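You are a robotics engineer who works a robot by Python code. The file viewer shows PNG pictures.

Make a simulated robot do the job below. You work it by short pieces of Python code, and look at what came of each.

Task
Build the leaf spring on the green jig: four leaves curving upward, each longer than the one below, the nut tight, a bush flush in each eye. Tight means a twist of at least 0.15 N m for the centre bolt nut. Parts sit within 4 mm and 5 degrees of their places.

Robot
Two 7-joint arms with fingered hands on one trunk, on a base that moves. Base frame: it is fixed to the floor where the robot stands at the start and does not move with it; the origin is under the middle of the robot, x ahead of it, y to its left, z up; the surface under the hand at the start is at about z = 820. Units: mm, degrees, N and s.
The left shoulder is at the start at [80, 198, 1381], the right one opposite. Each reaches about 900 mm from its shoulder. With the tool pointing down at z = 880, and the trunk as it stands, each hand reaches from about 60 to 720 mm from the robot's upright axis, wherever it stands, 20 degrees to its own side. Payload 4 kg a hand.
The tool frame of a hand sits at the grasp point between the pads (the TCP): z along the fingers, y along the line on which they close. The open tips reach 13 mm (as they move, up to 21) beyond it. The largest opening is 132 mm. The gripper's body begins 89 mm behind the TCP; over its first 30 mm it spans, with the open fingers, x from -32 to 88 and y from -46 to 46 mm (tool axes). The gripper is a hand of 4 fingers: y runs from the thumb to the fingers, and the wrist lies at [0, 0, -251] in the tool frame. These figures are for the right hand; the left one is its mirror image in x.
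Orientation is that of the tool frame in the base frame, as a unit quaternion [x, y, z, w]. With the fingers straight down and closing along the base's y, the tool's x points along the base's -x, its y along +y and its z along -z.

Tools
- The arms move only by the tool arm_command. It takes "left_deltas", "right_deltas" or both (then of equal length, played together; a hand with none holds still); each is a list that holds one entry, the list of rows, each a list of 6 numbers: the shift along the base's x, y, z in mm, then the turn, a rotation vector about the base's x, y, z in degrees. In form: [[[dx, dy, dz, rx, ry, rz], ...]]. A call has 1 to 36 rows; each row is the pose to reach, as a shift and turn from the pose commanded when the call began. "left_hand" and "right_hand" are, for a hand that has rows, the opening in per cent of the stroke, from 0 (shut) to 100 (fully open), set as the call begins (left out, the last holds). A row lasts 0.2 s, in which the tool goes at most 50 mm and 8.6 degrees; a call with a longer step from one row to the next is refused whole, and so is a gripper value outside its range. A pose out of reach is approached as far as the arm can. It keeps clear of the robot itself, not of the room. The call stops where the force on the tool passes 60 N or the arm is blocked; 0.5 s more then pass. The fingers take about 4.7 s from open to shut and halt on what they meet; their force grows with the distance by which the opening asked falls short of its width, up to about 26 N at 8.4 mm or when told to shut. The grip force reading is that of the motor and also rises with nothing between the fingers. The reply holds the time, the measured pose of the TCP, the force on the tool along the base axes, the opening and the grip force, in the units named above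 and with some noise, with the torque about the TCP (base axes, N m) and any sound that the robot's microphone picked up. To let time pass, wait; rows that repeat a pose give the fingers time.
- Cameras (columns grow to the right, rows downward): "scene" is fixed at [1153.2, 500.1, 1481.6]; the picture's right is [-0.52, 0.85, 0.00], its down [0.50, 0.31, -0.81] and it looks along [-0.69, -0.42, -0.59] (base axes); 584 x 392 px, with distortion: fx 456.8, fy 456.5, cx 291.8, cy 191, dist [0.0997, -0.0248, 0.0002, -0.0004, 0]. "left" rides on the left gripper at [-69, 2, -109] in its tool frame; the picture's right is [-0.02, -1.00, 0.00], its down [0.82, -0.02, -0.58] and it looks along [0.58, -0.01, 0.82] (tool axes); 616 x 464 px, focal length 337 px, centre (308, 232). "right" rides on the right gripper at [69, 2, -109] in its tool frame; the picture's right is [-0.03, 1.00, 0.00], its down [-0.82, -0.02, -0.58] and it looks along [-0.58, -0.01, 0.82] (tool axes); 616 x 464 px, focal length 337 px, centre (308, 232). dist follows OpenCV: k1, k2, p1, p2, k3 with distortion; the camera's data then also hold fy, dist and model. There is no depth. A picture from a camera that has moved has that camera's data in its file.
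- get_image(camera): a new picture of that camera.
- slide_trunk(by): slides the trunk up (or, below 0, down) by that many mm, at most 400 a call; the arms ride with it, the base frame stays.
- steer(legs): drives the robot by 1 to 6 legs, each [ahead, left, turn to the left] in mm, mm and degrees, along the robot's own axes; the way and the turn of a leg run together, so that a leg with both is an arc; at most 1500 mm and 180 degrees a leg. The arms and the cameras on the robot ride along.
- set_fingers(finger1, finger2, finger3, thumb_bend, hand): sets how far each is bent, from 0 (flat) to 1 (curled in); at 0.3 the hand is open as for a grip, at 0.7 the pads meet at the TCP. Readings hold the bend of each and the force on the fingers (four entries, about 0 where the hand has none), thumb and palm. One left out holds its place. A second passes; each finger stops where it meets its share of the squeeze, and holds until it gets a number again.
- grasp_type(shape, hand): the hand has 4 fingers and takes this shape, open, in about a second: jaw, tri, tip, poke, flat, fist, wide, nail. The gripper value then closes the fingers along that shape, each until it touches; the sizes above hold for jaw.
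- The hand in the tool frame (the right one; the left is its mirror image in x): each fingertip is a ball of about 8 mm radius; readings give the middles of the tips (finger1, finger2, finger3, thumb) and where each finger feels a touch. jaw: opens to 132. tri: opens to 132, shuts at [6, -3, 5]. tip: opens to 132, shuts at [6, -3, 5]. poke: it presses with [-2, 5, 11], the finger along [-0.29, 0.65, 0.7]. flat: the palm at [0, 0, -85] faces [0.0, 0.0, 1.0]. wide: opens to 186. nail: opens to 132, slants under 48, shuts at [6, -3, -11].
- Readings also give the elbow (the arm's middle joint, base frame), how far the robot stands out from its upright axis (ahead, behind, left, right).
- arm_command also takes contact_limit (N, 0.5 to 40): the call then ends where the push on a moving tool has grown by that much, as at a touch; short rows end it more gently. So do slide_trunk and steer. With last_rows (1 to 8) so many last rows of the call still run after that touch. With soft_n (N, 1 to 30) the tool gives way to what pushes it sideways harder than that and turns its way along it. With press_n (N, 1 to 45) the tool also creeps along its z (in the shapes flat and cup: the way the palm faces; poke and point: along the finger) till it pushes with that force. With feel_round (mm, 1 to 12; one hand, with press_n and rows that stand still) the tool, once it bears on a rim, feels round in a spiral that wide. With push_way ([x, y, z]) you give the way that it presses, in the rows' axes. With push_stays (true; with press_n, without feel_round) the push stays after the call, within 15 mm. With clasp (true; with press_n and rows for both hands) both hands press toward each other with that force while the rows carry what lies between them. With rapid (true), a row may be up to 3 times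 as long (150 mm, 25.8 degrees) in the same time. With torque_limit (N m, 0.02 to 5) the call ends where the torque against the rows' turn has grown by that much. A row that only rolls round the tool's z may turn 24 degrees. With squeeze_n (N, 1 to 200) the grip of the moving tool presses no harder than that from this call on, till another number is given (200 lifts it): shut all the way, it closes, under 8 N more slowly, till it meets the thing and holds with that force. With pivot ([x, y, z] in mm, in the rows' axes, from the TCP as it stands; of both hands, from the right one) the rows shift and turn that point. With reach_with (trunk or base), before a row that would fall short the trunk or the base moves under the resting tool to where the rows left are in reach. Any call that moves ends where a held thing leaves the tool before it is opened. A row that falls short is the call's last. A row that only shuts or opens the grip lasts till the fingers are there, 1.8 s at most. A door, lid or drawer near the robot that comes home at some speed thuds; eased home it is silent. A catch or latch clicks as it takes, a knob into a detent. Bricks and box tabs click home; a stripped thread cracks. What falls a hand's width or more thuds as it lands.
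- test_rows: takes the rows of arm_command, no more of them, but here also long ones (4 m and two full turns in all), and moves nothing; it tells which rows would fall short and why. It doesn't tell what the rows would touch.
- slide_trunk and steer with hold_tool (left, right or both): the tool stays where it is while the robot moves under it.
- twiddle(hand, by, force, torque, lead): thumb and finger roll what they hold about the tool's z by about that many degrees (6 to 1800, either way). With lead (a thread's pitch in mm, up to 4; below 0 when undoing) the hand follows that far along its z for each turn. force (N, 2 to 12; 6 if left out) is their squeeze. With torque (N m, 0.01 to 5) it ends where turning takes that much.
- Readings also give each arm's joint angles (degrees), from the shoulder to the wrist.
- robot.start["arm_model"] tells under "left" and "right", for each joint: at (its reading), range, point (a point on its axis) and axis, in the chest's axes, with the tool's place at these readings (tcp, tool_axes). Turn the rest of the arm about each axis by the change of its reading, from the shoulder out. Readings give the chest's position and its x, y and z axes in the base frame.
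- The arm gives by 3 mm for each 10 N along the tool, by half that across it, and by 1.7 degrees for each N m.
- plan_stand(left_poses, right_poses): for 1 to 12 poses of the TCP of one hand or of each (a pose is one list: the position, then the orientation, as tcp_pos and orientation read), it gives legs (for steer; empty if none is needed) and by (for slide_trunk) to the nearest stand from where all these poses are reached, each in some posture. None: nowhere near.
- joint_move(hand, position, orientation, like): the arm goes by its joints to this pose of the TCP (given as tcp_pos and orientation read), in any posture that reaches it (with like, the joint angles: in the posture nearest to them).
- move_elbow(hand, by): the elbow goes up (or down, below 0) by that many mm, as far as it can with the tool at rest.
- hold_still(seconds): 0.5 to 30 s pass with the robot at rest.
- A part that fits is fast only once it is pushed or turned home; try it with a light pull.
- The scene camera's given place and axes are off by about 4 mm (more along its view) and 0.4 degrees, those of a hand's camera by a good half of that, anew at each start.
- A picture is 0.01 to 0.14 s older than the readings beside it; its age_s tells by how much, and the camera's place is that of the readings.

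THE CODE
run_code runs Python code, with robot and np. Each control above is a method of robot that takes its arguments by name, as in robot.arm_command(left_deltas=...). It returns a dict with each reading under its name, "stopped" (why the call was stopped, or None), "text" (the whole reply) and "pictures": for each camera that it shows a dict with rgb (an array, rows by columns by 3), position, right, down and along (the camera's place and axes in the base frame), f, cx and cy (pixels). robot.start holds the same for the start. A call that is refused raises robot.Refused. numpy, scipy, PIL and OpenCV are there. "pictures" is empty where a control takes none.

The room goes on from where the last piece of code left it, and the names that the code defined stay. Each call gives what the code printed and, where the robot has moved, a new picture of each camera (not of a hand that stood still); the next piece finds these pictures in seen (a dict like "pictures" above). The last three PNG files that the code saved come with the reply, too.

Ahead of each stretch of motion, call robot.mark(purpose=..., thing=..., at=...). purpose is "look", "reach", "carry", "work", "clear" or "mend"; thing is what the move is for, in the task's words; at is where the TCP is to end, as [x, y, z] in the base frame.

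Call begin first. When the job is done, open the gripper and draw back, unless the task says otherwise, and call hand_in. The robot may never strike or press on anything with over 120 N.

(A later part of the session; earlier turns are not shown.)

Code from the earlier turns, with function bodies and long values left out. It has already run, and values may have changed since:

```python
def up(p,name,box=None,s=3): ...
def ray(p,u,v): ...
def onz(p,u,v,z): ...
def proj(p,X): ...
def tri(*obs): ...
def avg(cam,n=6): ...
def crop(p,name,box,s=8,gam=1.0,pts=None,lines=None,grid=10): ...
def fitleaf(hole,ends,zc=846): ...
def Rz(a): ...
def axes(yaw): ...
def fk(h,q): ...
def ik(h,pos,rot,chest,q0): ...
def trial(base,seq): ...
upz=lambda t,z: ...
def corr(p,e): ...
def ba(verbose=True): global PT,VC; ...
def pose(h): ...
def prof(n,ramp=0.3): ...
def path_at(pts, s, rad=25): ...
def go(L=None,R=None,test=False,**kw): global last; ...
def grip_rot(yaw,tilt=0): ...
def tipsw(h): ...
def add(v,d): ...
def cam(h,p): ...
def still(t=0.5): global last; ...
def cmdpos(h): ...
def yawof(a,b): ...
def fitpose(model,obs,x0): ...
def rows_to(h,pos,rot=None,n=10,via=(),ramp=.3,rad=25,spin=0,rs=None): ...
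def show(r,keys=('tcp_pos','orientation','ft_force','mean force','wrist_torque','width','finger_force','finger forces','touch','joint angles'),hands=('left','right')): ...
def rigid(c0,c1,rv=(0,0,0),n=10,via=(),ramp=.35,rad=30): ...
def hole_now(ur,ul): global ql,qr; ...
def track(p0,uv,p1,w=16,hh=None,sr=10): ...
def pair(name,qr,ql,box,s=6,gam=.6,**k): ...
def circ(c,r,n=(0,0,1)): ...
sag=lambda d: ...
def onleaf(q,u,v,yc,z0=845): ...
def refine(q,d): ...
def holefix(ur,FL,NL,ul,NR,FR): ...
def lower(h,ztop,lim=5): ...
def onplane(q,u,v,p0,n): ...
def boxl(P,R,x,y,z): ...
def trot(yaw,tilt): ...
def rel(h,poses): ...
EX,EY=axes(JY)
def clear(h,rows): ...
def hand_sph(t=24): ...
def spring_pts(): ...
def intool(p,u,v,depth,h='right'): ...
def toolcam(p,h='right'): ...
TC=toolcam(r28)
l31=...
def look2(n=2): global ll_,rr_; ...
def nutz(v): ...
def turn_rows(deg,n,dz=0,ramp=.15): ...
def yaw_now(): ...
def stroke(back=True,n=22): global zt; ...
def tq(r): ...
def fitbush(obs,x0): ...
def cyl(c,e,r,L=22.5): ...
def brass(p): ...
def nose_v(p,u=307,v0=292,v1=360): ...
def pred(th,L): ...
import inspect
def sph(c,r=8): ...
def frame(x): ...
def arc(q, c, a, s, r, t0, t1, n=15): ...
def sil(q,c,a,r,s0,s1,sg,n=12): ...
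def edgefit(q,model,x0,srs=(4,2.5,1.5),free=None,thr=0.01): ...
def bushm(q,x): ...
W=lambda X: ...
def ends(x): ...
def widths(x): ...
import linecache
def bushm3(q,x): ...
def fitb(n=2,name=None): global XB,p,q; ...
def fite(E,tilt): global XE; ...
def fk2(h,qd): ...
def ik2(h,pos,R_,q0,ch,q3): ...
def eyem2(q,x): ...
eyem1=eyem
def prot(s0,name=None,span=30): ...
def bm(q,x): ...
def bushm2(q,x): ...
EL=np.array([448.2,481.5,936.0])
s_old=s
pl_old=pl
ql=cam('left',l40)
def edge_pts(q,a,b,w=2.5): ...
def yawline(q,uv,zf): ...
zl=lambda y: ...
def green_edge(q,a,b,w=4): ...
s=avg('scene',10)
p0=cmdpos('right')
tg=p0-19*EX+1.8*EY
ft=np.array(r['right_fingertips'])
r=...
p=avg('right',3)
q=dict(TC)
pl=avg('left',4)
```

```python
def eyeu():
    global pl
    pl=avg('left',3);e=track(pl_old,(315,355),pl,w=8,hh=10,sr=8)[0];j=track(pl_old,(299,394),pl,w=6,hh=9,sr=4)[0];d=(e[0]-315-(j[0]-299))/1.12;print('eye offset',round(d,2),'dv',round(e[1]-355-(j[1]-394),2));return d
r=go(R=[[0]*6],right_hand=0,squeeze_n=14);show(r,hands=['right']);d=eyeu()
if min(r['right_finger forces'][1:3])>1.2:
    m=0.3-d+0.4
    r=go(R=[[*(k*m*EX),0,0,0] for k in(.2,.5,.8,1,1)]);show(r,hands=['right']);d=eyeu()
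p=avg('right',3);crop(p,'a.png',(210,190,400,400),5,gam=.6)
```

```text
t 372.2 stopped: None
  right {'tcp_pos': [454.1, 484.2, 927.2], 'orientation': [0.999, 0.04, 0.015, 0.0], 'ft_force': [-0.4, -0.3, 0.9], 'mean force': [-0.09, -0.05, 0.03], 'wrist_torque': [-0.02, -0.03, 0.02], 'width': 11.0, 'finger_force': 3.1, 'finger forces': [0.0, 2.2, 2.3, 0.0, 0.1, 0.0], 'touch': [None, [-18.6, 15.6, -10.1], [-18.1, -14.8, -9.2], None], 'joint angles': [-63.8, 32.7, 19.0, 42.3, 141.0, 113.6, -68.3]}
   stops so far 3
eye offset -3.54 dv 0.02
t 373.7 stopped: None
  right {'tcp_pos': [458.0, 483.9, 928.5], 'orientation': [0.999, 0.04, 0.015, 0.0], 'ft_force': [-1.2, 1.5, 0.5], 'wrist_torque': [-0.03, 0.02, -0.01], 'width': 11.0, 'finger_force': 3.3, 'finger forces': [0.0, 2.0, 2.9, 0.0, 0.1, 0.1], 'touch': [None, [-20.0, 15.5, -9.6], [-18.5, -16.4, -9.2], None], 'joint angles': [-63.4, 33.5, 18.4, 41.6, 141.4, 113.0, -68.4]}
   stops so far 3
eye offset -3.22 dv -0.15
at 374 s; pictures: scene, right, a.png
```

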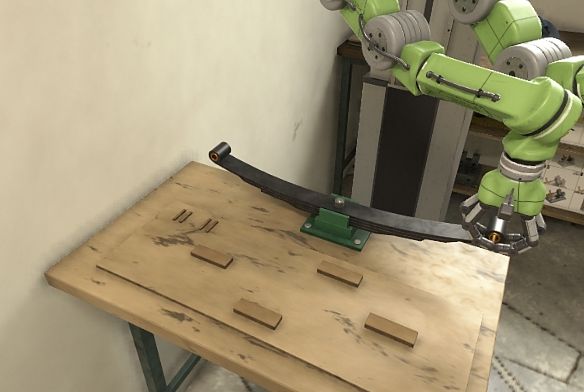

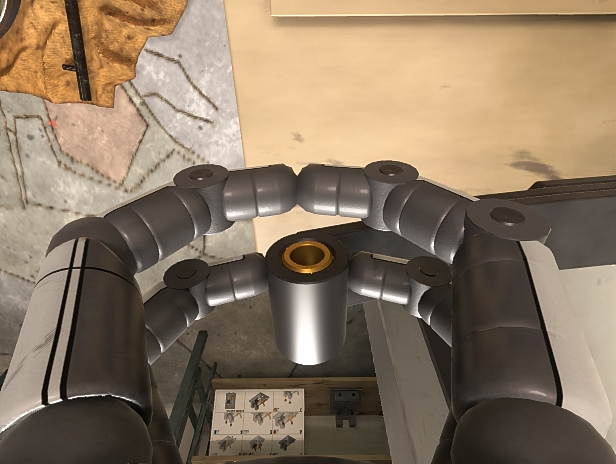

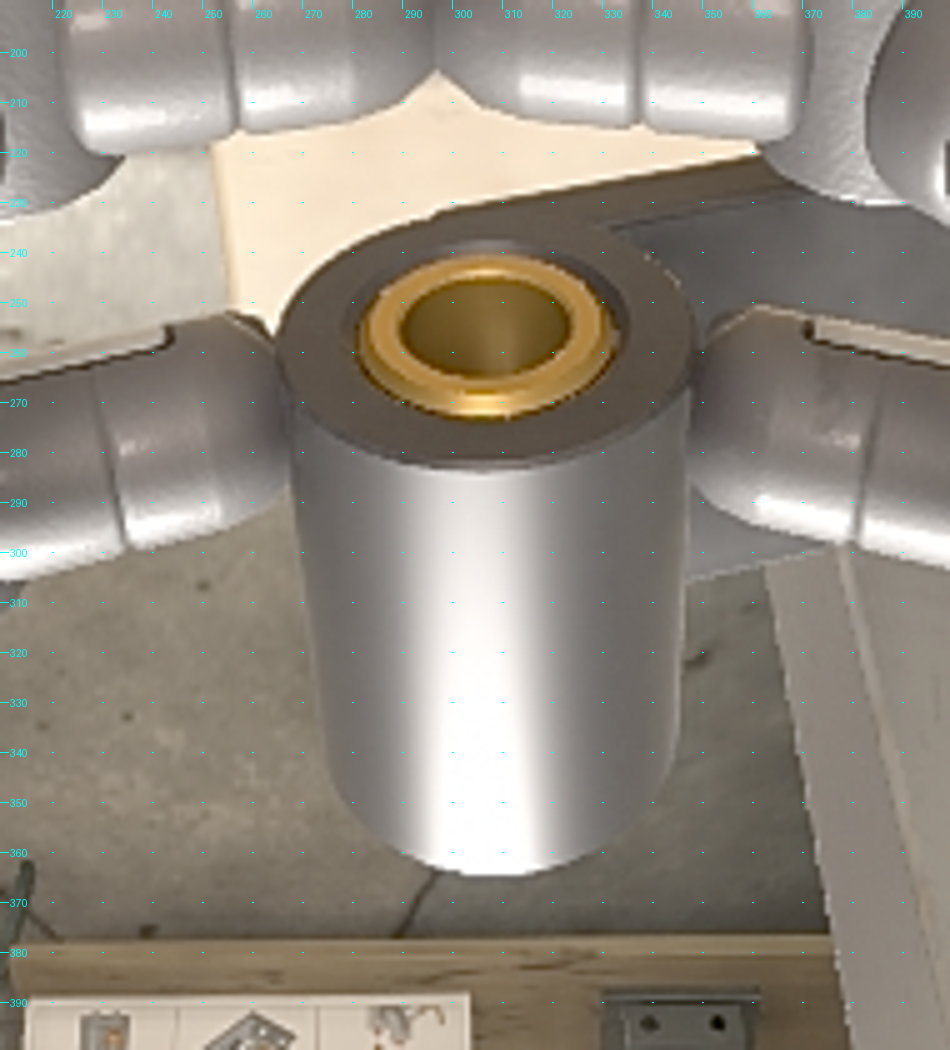

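```python
r=still(.6);show(r,hands=['right']);print(r['right_fingertips']);d=eyeu()
p=avg('right',3);q=dict(TC);q['rgb']=p['rgb'];eyem=eyem1;off,gap=fite(EL-3*EX,-1.8)
crop(pl,'b.png',(295,325,385,400),10,gam=.7)
s=avg('scene',10);print('right eye',track(s_old,(225,148),s,w=7,hh=9,sr=5))
```

```text
t 376.9 stopped: None
  right {'tcp_pos': [458.1, 483.9, 928.6], 'orientation': [0.999, 0.04, 0.015, 0.0], 'ft_force': [-0.8, 0.3, 1.0], 'mean force': [-0.97, 0.94, 0.7], 'wrist_torque': [-0.01, 0.01, -0.01], 'width': 10.9, 'finger_force': 2.5, 'finger forces': [0.1, 2.0, 2.7, 0.1, 0.0, 0.0], 'touch': [None, [-19.1, 15.7, -9.9], [-17.8, -16.0, -8.5], None], 'joint angles': [-63.4, 33.5, 18.4, 41.6, 141.4, 113.0, -68.4]}
   stops so far 3
[[18.1, 4.4, -11.0], [-19.0, 21.7, -11.0], [-17.7, -21.7, -11.1], [18.5, -9.5, -11.5]]
eye offset -2.72 dv -0.05
eye (array([-13.03,   0.62,  -8.25,  -0.5 ,  -1.73,  16.05,   9.9 ]), 0.31, 80, 86) [445.13 481.87 934.56]
gap -29.982575886386527 off (tool) [-0.05  1.27  2.17]
right eye ((np.float64(224.4725118279457), np.float64(148.45639926195145)), np.float32(0.94534475))
at 379 s; pictures: scene, b.png
```

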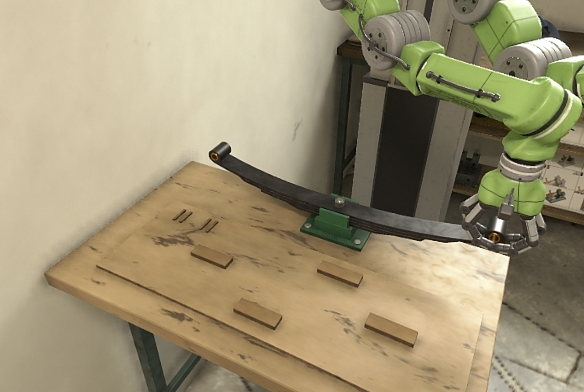

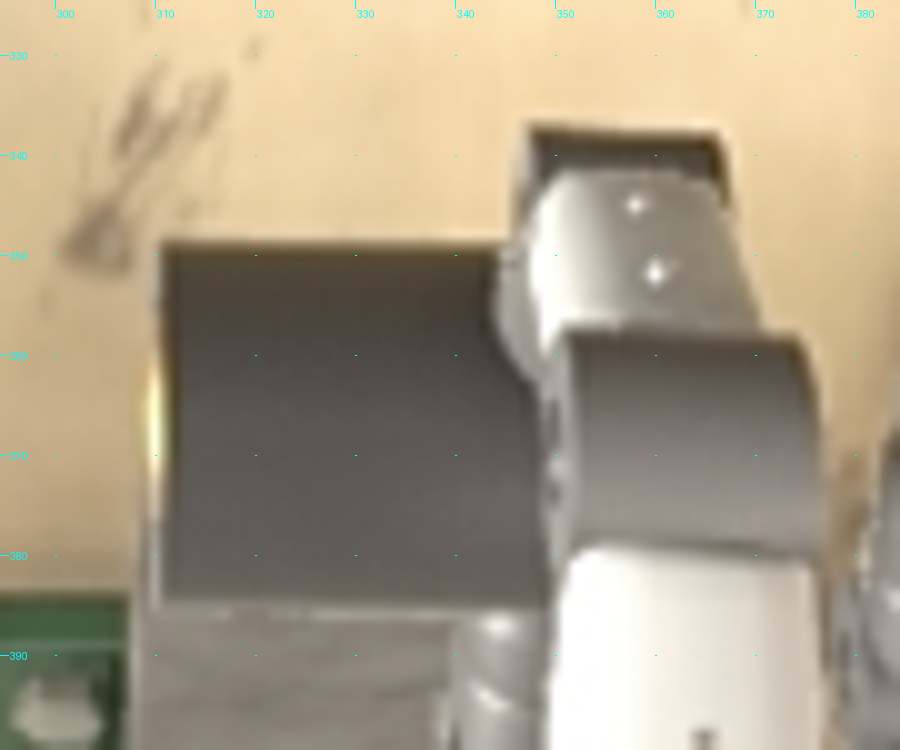

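```python
r=go(R=[[*(k*3.0*EX-k*.5*EY+[0,0,-.3*k]),0,0,0] for k in np.linspace(.1,1,10)]);show(r,hands=['right']);d=eyeu()
for i in range(5):
    if d>-0.3: break
    r=still(1.0);print(r['time'],r['right_mean force'],r['right_finger forces'][1:3],r.get('right_touch'));d=eyeu()
p=avg('right',3);q=dict(TC);q['rgb']=p['rgb'];crop(p,'a.png',(210,190,400,400),5,gam=.6)
```

```text
t 383.5 stopped: None
  right {'tcp_pos': [460.9, 483.1, 928.2], 'orientation': [0.999, 0.04, 0.015, 0.0], 'ft_force': [-1.6, 0.2, 1.4], 'wrist_torque': [0.02, 0.01, -0.04], 'width': 10.6, 'finger_force': 2.3, 'finger forces': [0.0, 2.2, 3.1, 0.0, 0.1, 0.0], 'touch': [None, [-17.5, 15.6, -9.8], [-18.3, -16.5, -8.9], None], 'joint angles': [-63.1, 34.0, 18.0, 41.2, 141.6, 112.6, -68.4]}
   stops so far 3
eye offset -1.83 dv -0.08
384.9 [-1.68, 0.37, 0.8] [2.3, 3.0] [None, [-18.3, 16.1, -9.9], [-17.6, -16.4, -9.1], None]
eye offset -1.72 dv -0.16
386.2 [-1.44, 0.74, 0.81] [2.3, 3.0] [None, [-18.6, 16.0, -10.1], [-18.2, -15.5, -9.1], None]
eye offset -1.63 dv -0.16
387.5 [-1.29, 0.54, 0.81] [2.2, 2.9] [None, [-18.9, 15.6, -10.5], [-18.6, -15.8, -9.0], None]
eye offset -1.56 dv -0.17
388.9 [-0.72, 0.6, 0.7] [2.2, 3.0] [None, [-18.3, 15.8, -9.7], [-18.1, -16.0, -9.3], None]
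eye offset -1.45 dv -0.2
390.3 [-0.77, 0.59, 0.72] [2.3, 2.8] [None, [-17.6, 16.2, -10.1], [-18.0, -15.6, -9.2], None]
eye offset -1.12 dv -0.04
at 391 s; pictures: scene, a.png
```

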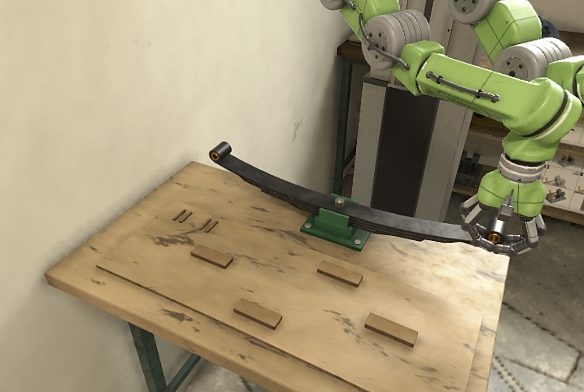

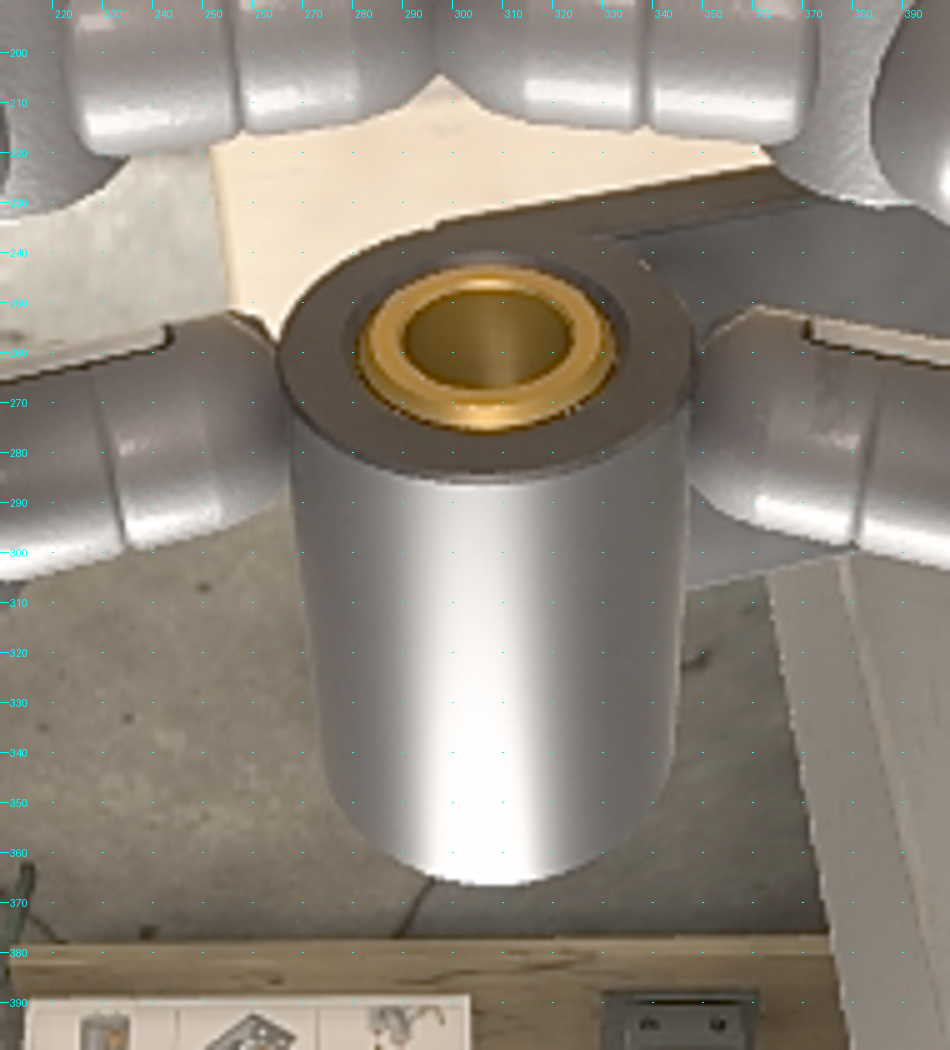

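```python
r=go(R=[[*(k*1.6*EX-k*.3*EY),0,0,0] for k in (.15,.3,.45,.6,.75,.9,1,1)]);show(r,hands=['right']);d=eyeu()
robot.mark(purpose='clear',thing='leaf spring',at=[560,330,1010])
r=go(R=[[0]*6],right_hand=34);show(r,hands=['right']);d=eyeu()
for i in range(3):
    avg('scene',5);d=eyeu()
p=avg('right',5);q=dict(TC);q['rgb']=p['rgb'];crop(p,'a.png',(250,215,365,305),9,gam=.6);PF=p
```

```text
t 394.6 stopped: None
  right {'tcp_pos': [461.9, 484.6, 927.3], 'orientation': [0.999, 0.04, 0.015, 0.0], 'ft_force': [-2.4, 1.0, 1.2], 'wrist_torque': [-0.01, 0.01, 0.01], 'width': 11.6, 'finger_force': 2.7, 'finger forces': [0.0, 1.9, 3.2, 0.0, 0.0, 0.0], 'touch': [None, [-18.6, 16.6, -9.4], [-18.5, -16.3, -9.1], None], 'joint angles': [-62.9, 34.3, 17.8, 41.0, 141.7, 112.4, -68.5]}
   stops so far 3
eye offset -0.75 dv -0.1
t 396.1 stopped: None
  right {'tcp_pos': [462.1, 484.4, 927.2], 'orientation': [0.999, 0.04, 0.015, 0.0], 'ft_force': [-0.3, -0.6, -0.4], 'mean force': [-0.73, 0.3, 0.23], 'wrist_torque': [0.0, 0.0, 0.05], 'width': 47.3, 'finger_force': 0.0, 'finger forces': [0.0, 0.0, 0.0, 0.0, 0.0, 0.0], 'joint angles': [-62.9, 34.3, 17.9, 41.0, 141.7, 112.4, -68.5]}
   stops so far 3
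eye offset -0.81 dv -0.03
eye offset -0.81 dv -0.03
eye offset -0.81 dv -0.03
eye offset -0.81 dv -0.03
at 396 s; pictures: scene, right, a.png
```

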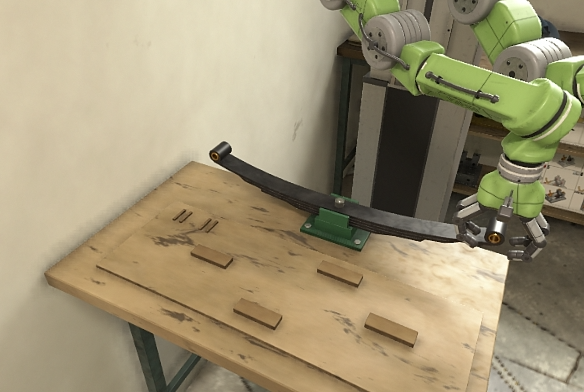

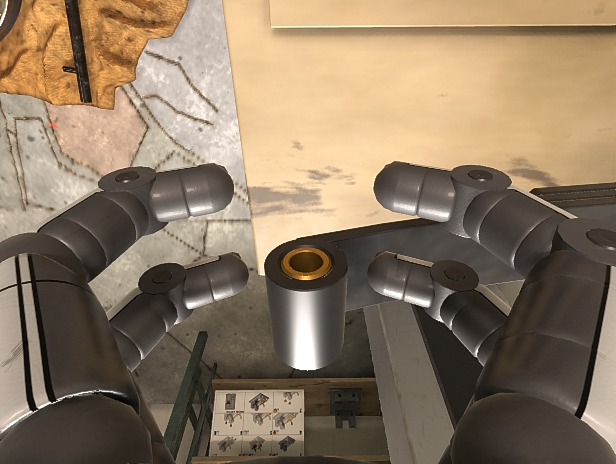

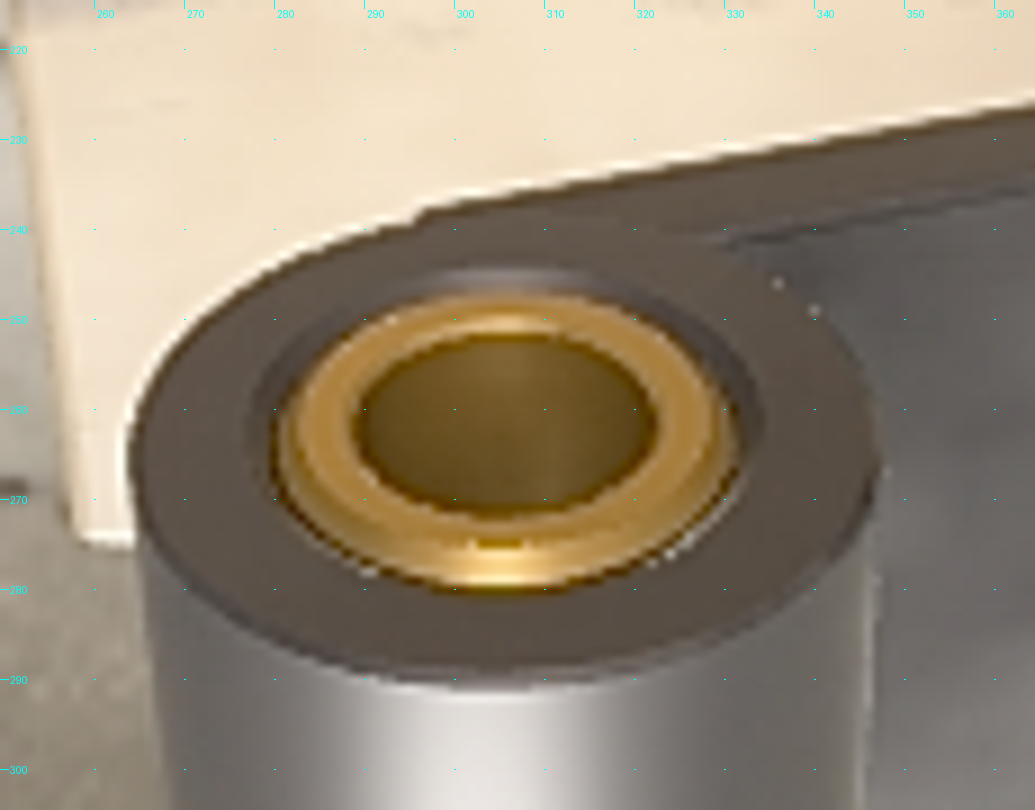

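```python
p0=cmdpos('right');tg=np.array([600,200,1000.])
robot.mark(purpose='clear',thing='leaf spring',at=tg.tolist())
R=rows_to('right',tg,trot(4.8,0),n=16,via=[p0+50*EX+[0,0,22]],rad=22,ramp=.3)
t=go(R=R,test=True);print(t[:100],clear('right',R))
if t.startswith('every'):
    r=go(R=R);show(r)
    p=avg('right',6);crop(p,'a.png',(200,190,420,370),5.5,gam=.6)
    s=avg('scene',10);crop(s,'b.png',(195,130,520,265),4.6,gam=.65)
    d=eyeu();crop(pl,'c.png',(275,330,385,455),8,gam=.7)
```

```text
every row is in reach
right fingertips at the last pose, as now bent (base frame): [[621.0, 172.0, 1 [ -4.   2.  16.  34.  43.  53.  72.  88. 100. 111. 122. 130. 137. 141. 144. 145.]
t 399.8 stopped: None
  left {'tcp_pos': [379.6, 689.8, 1009.3], 'orientation': [0.736, -0.677, 0.001, 0.001], 'ft_force': [-0.1, 0.2, 0.0], 'wrist_torque': [-0.01, 0.01, 0.0], 'width': 54.5, 'finger_force': 0.1, 'finger forces': [0.0, 0.0, 0.0, 0.0, 0.0, 0.0], 'joint angles': [60.1, -25.8, 67.8, 74.0, 67.3, -156.2, -168.3]}
  right {'tcp_pos': [598.9, 200.2, 1001.7], 'orientation': [0.999, 0.041, 0.001, -0.003], 'ft_force': [0.0, 0.0, -0.5], 'wrist_torque': [-0.04, 0.0, 0.0], 'width': 43.9, 'finger_force': 0.1, 'finger forces': [0.0, 0.0, 0.0, 0.1, 0.0, 0.0], 'joint angles': [-28.1, -2.5, 57.4, 56.0, 123.9, 143.2, -122.8]}
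   stops so far 3
eye offset -0.83 dv -0.05
at 400 s; pictures: scene, right, a.png, b.png, c.png
```

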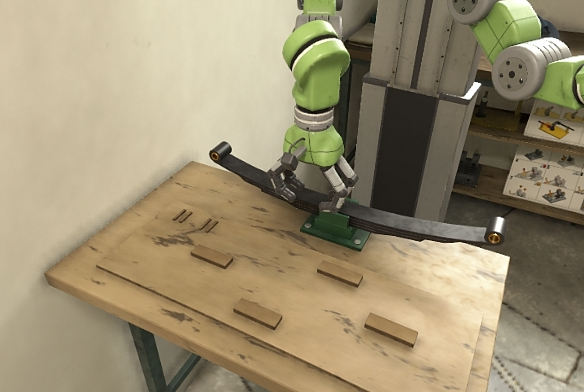

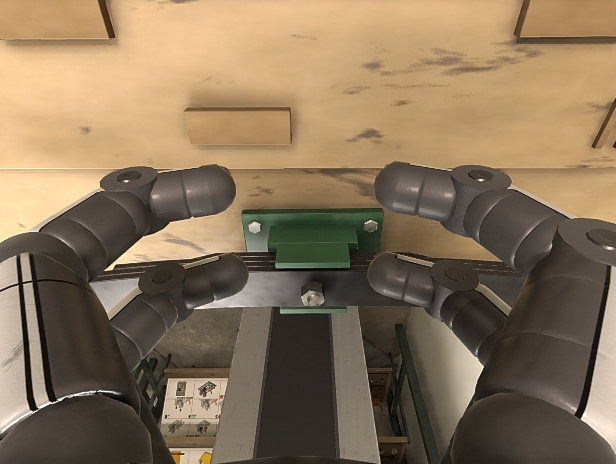

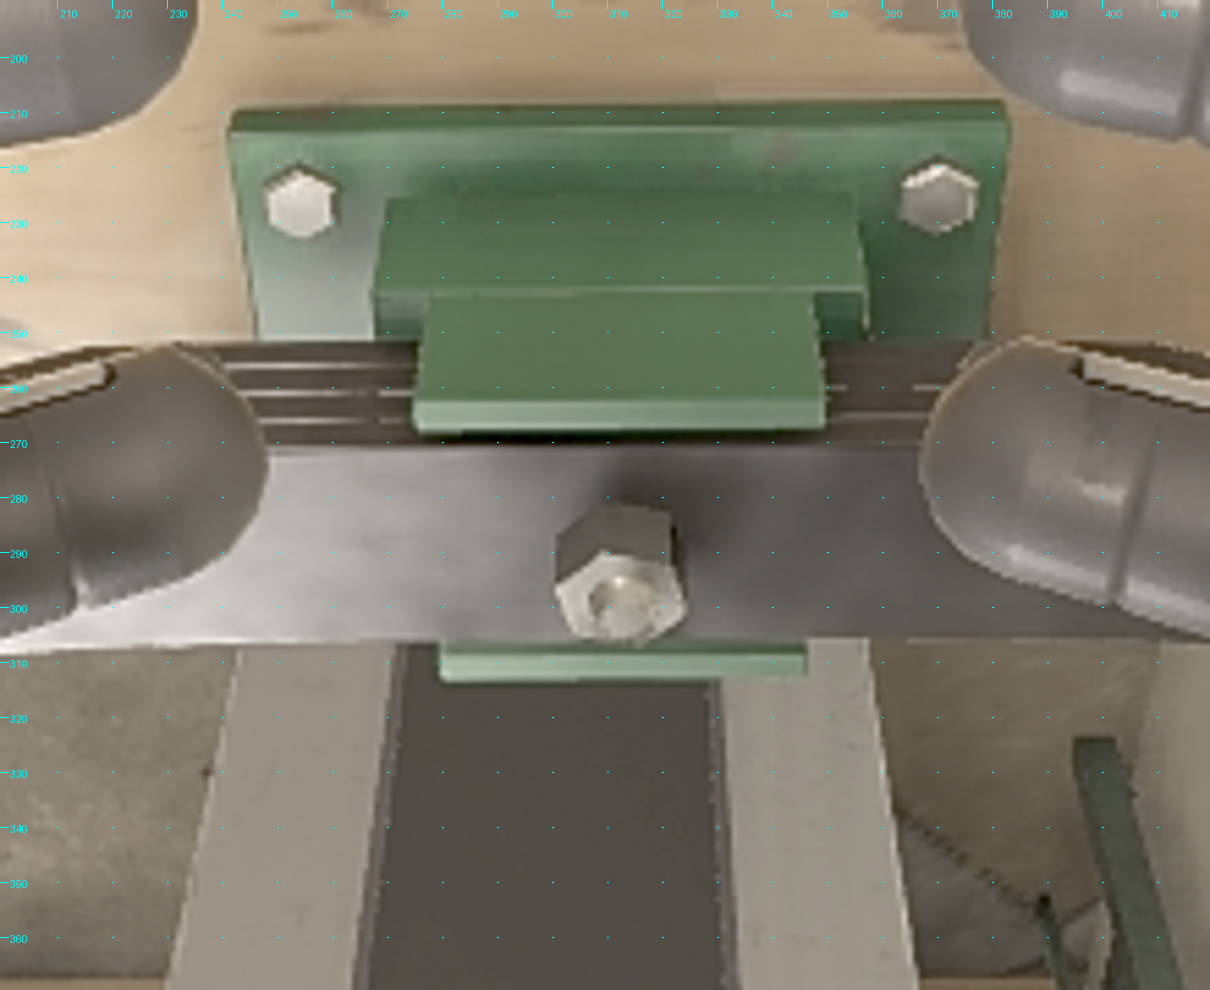

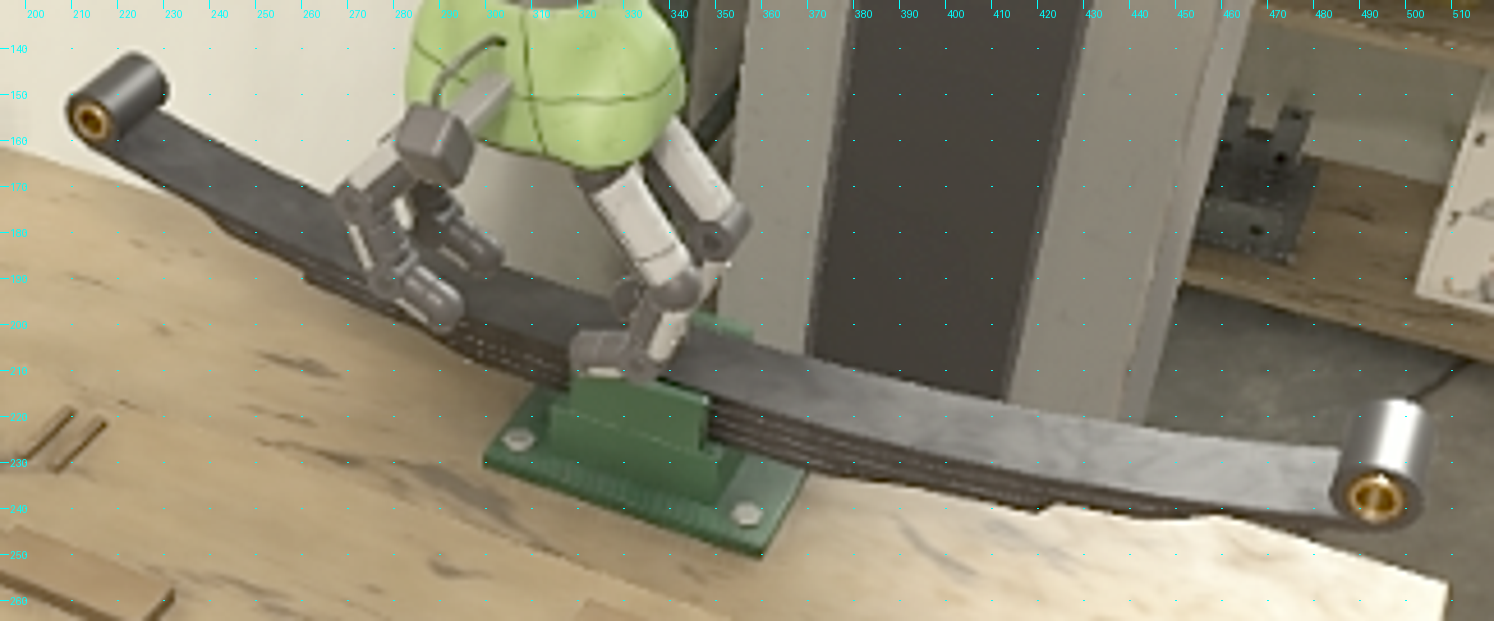

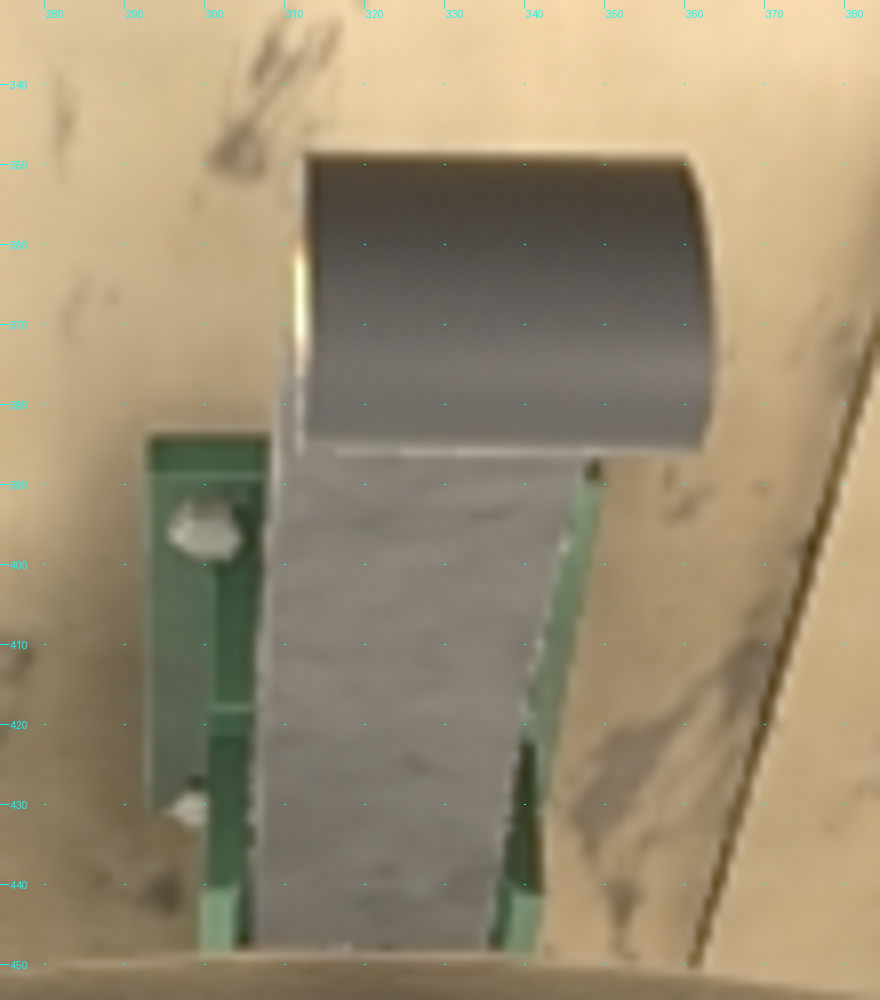

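```python
def hexang(qq,uvs,z=900.3):
    cs=np.array([onz(qq,u,v,z) for u,v in uvs]);c=cs.mean(0);a=np.arctan2((cs-c)[:,1],(cs-c)[:,0]);return c,np.linalg.norm(cs-c,axis=1).mean(),np.degrees(np.angle(np.exp(6j*a).mean()))/6
c1,r1_,a1=hexang(cam('right',rr_),[(299.5,164.5),(332.5,177.7),(335,209),(307,226),(276.5,215),(270.8,184.3)]);print(c1,r1_,a1)
pc=cam('right',p);c0=onz(pc,312.3,298.3,900.3)
def hexm(q,x):
    P_=[np.array([x[0]+x[3]*np.cos(np.radians(x[2]+60*i)),x[1]+x[3]*np.sin(np.radians(x[2]+60*i)),900.3]) for i in range(7)]
    return [np.array([P_[i]+(P_[i+1]-P_[i])*t for t in np.linspace(.15,.85,8)]) for i in range(6)]
res=edgefit(pc,hexm,[c0[0],c0[1],a1,r1_],srs=(2,1.5,1.2));print(res)
crop(pc,'a.png',(290,272,335,315),20,gam=.7,lines=hexm(pc,res[0]))
```

```text
[450.72 185.89 900.3 ] 10.859446058015775 18.170452176057392
(array([453.22, 187.41,  18.29,  11.03]), 0.09, 47, 48)
at 400 s; pictures: a.png
```

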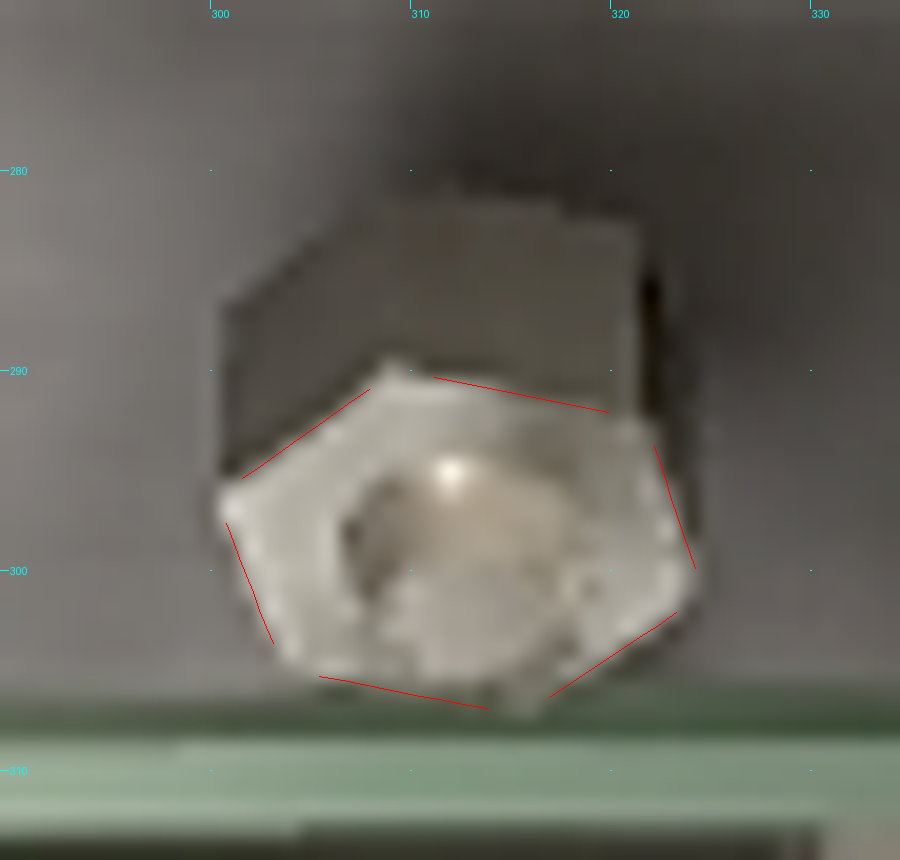

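Request:
hand_in()

```text
Handed in.
```

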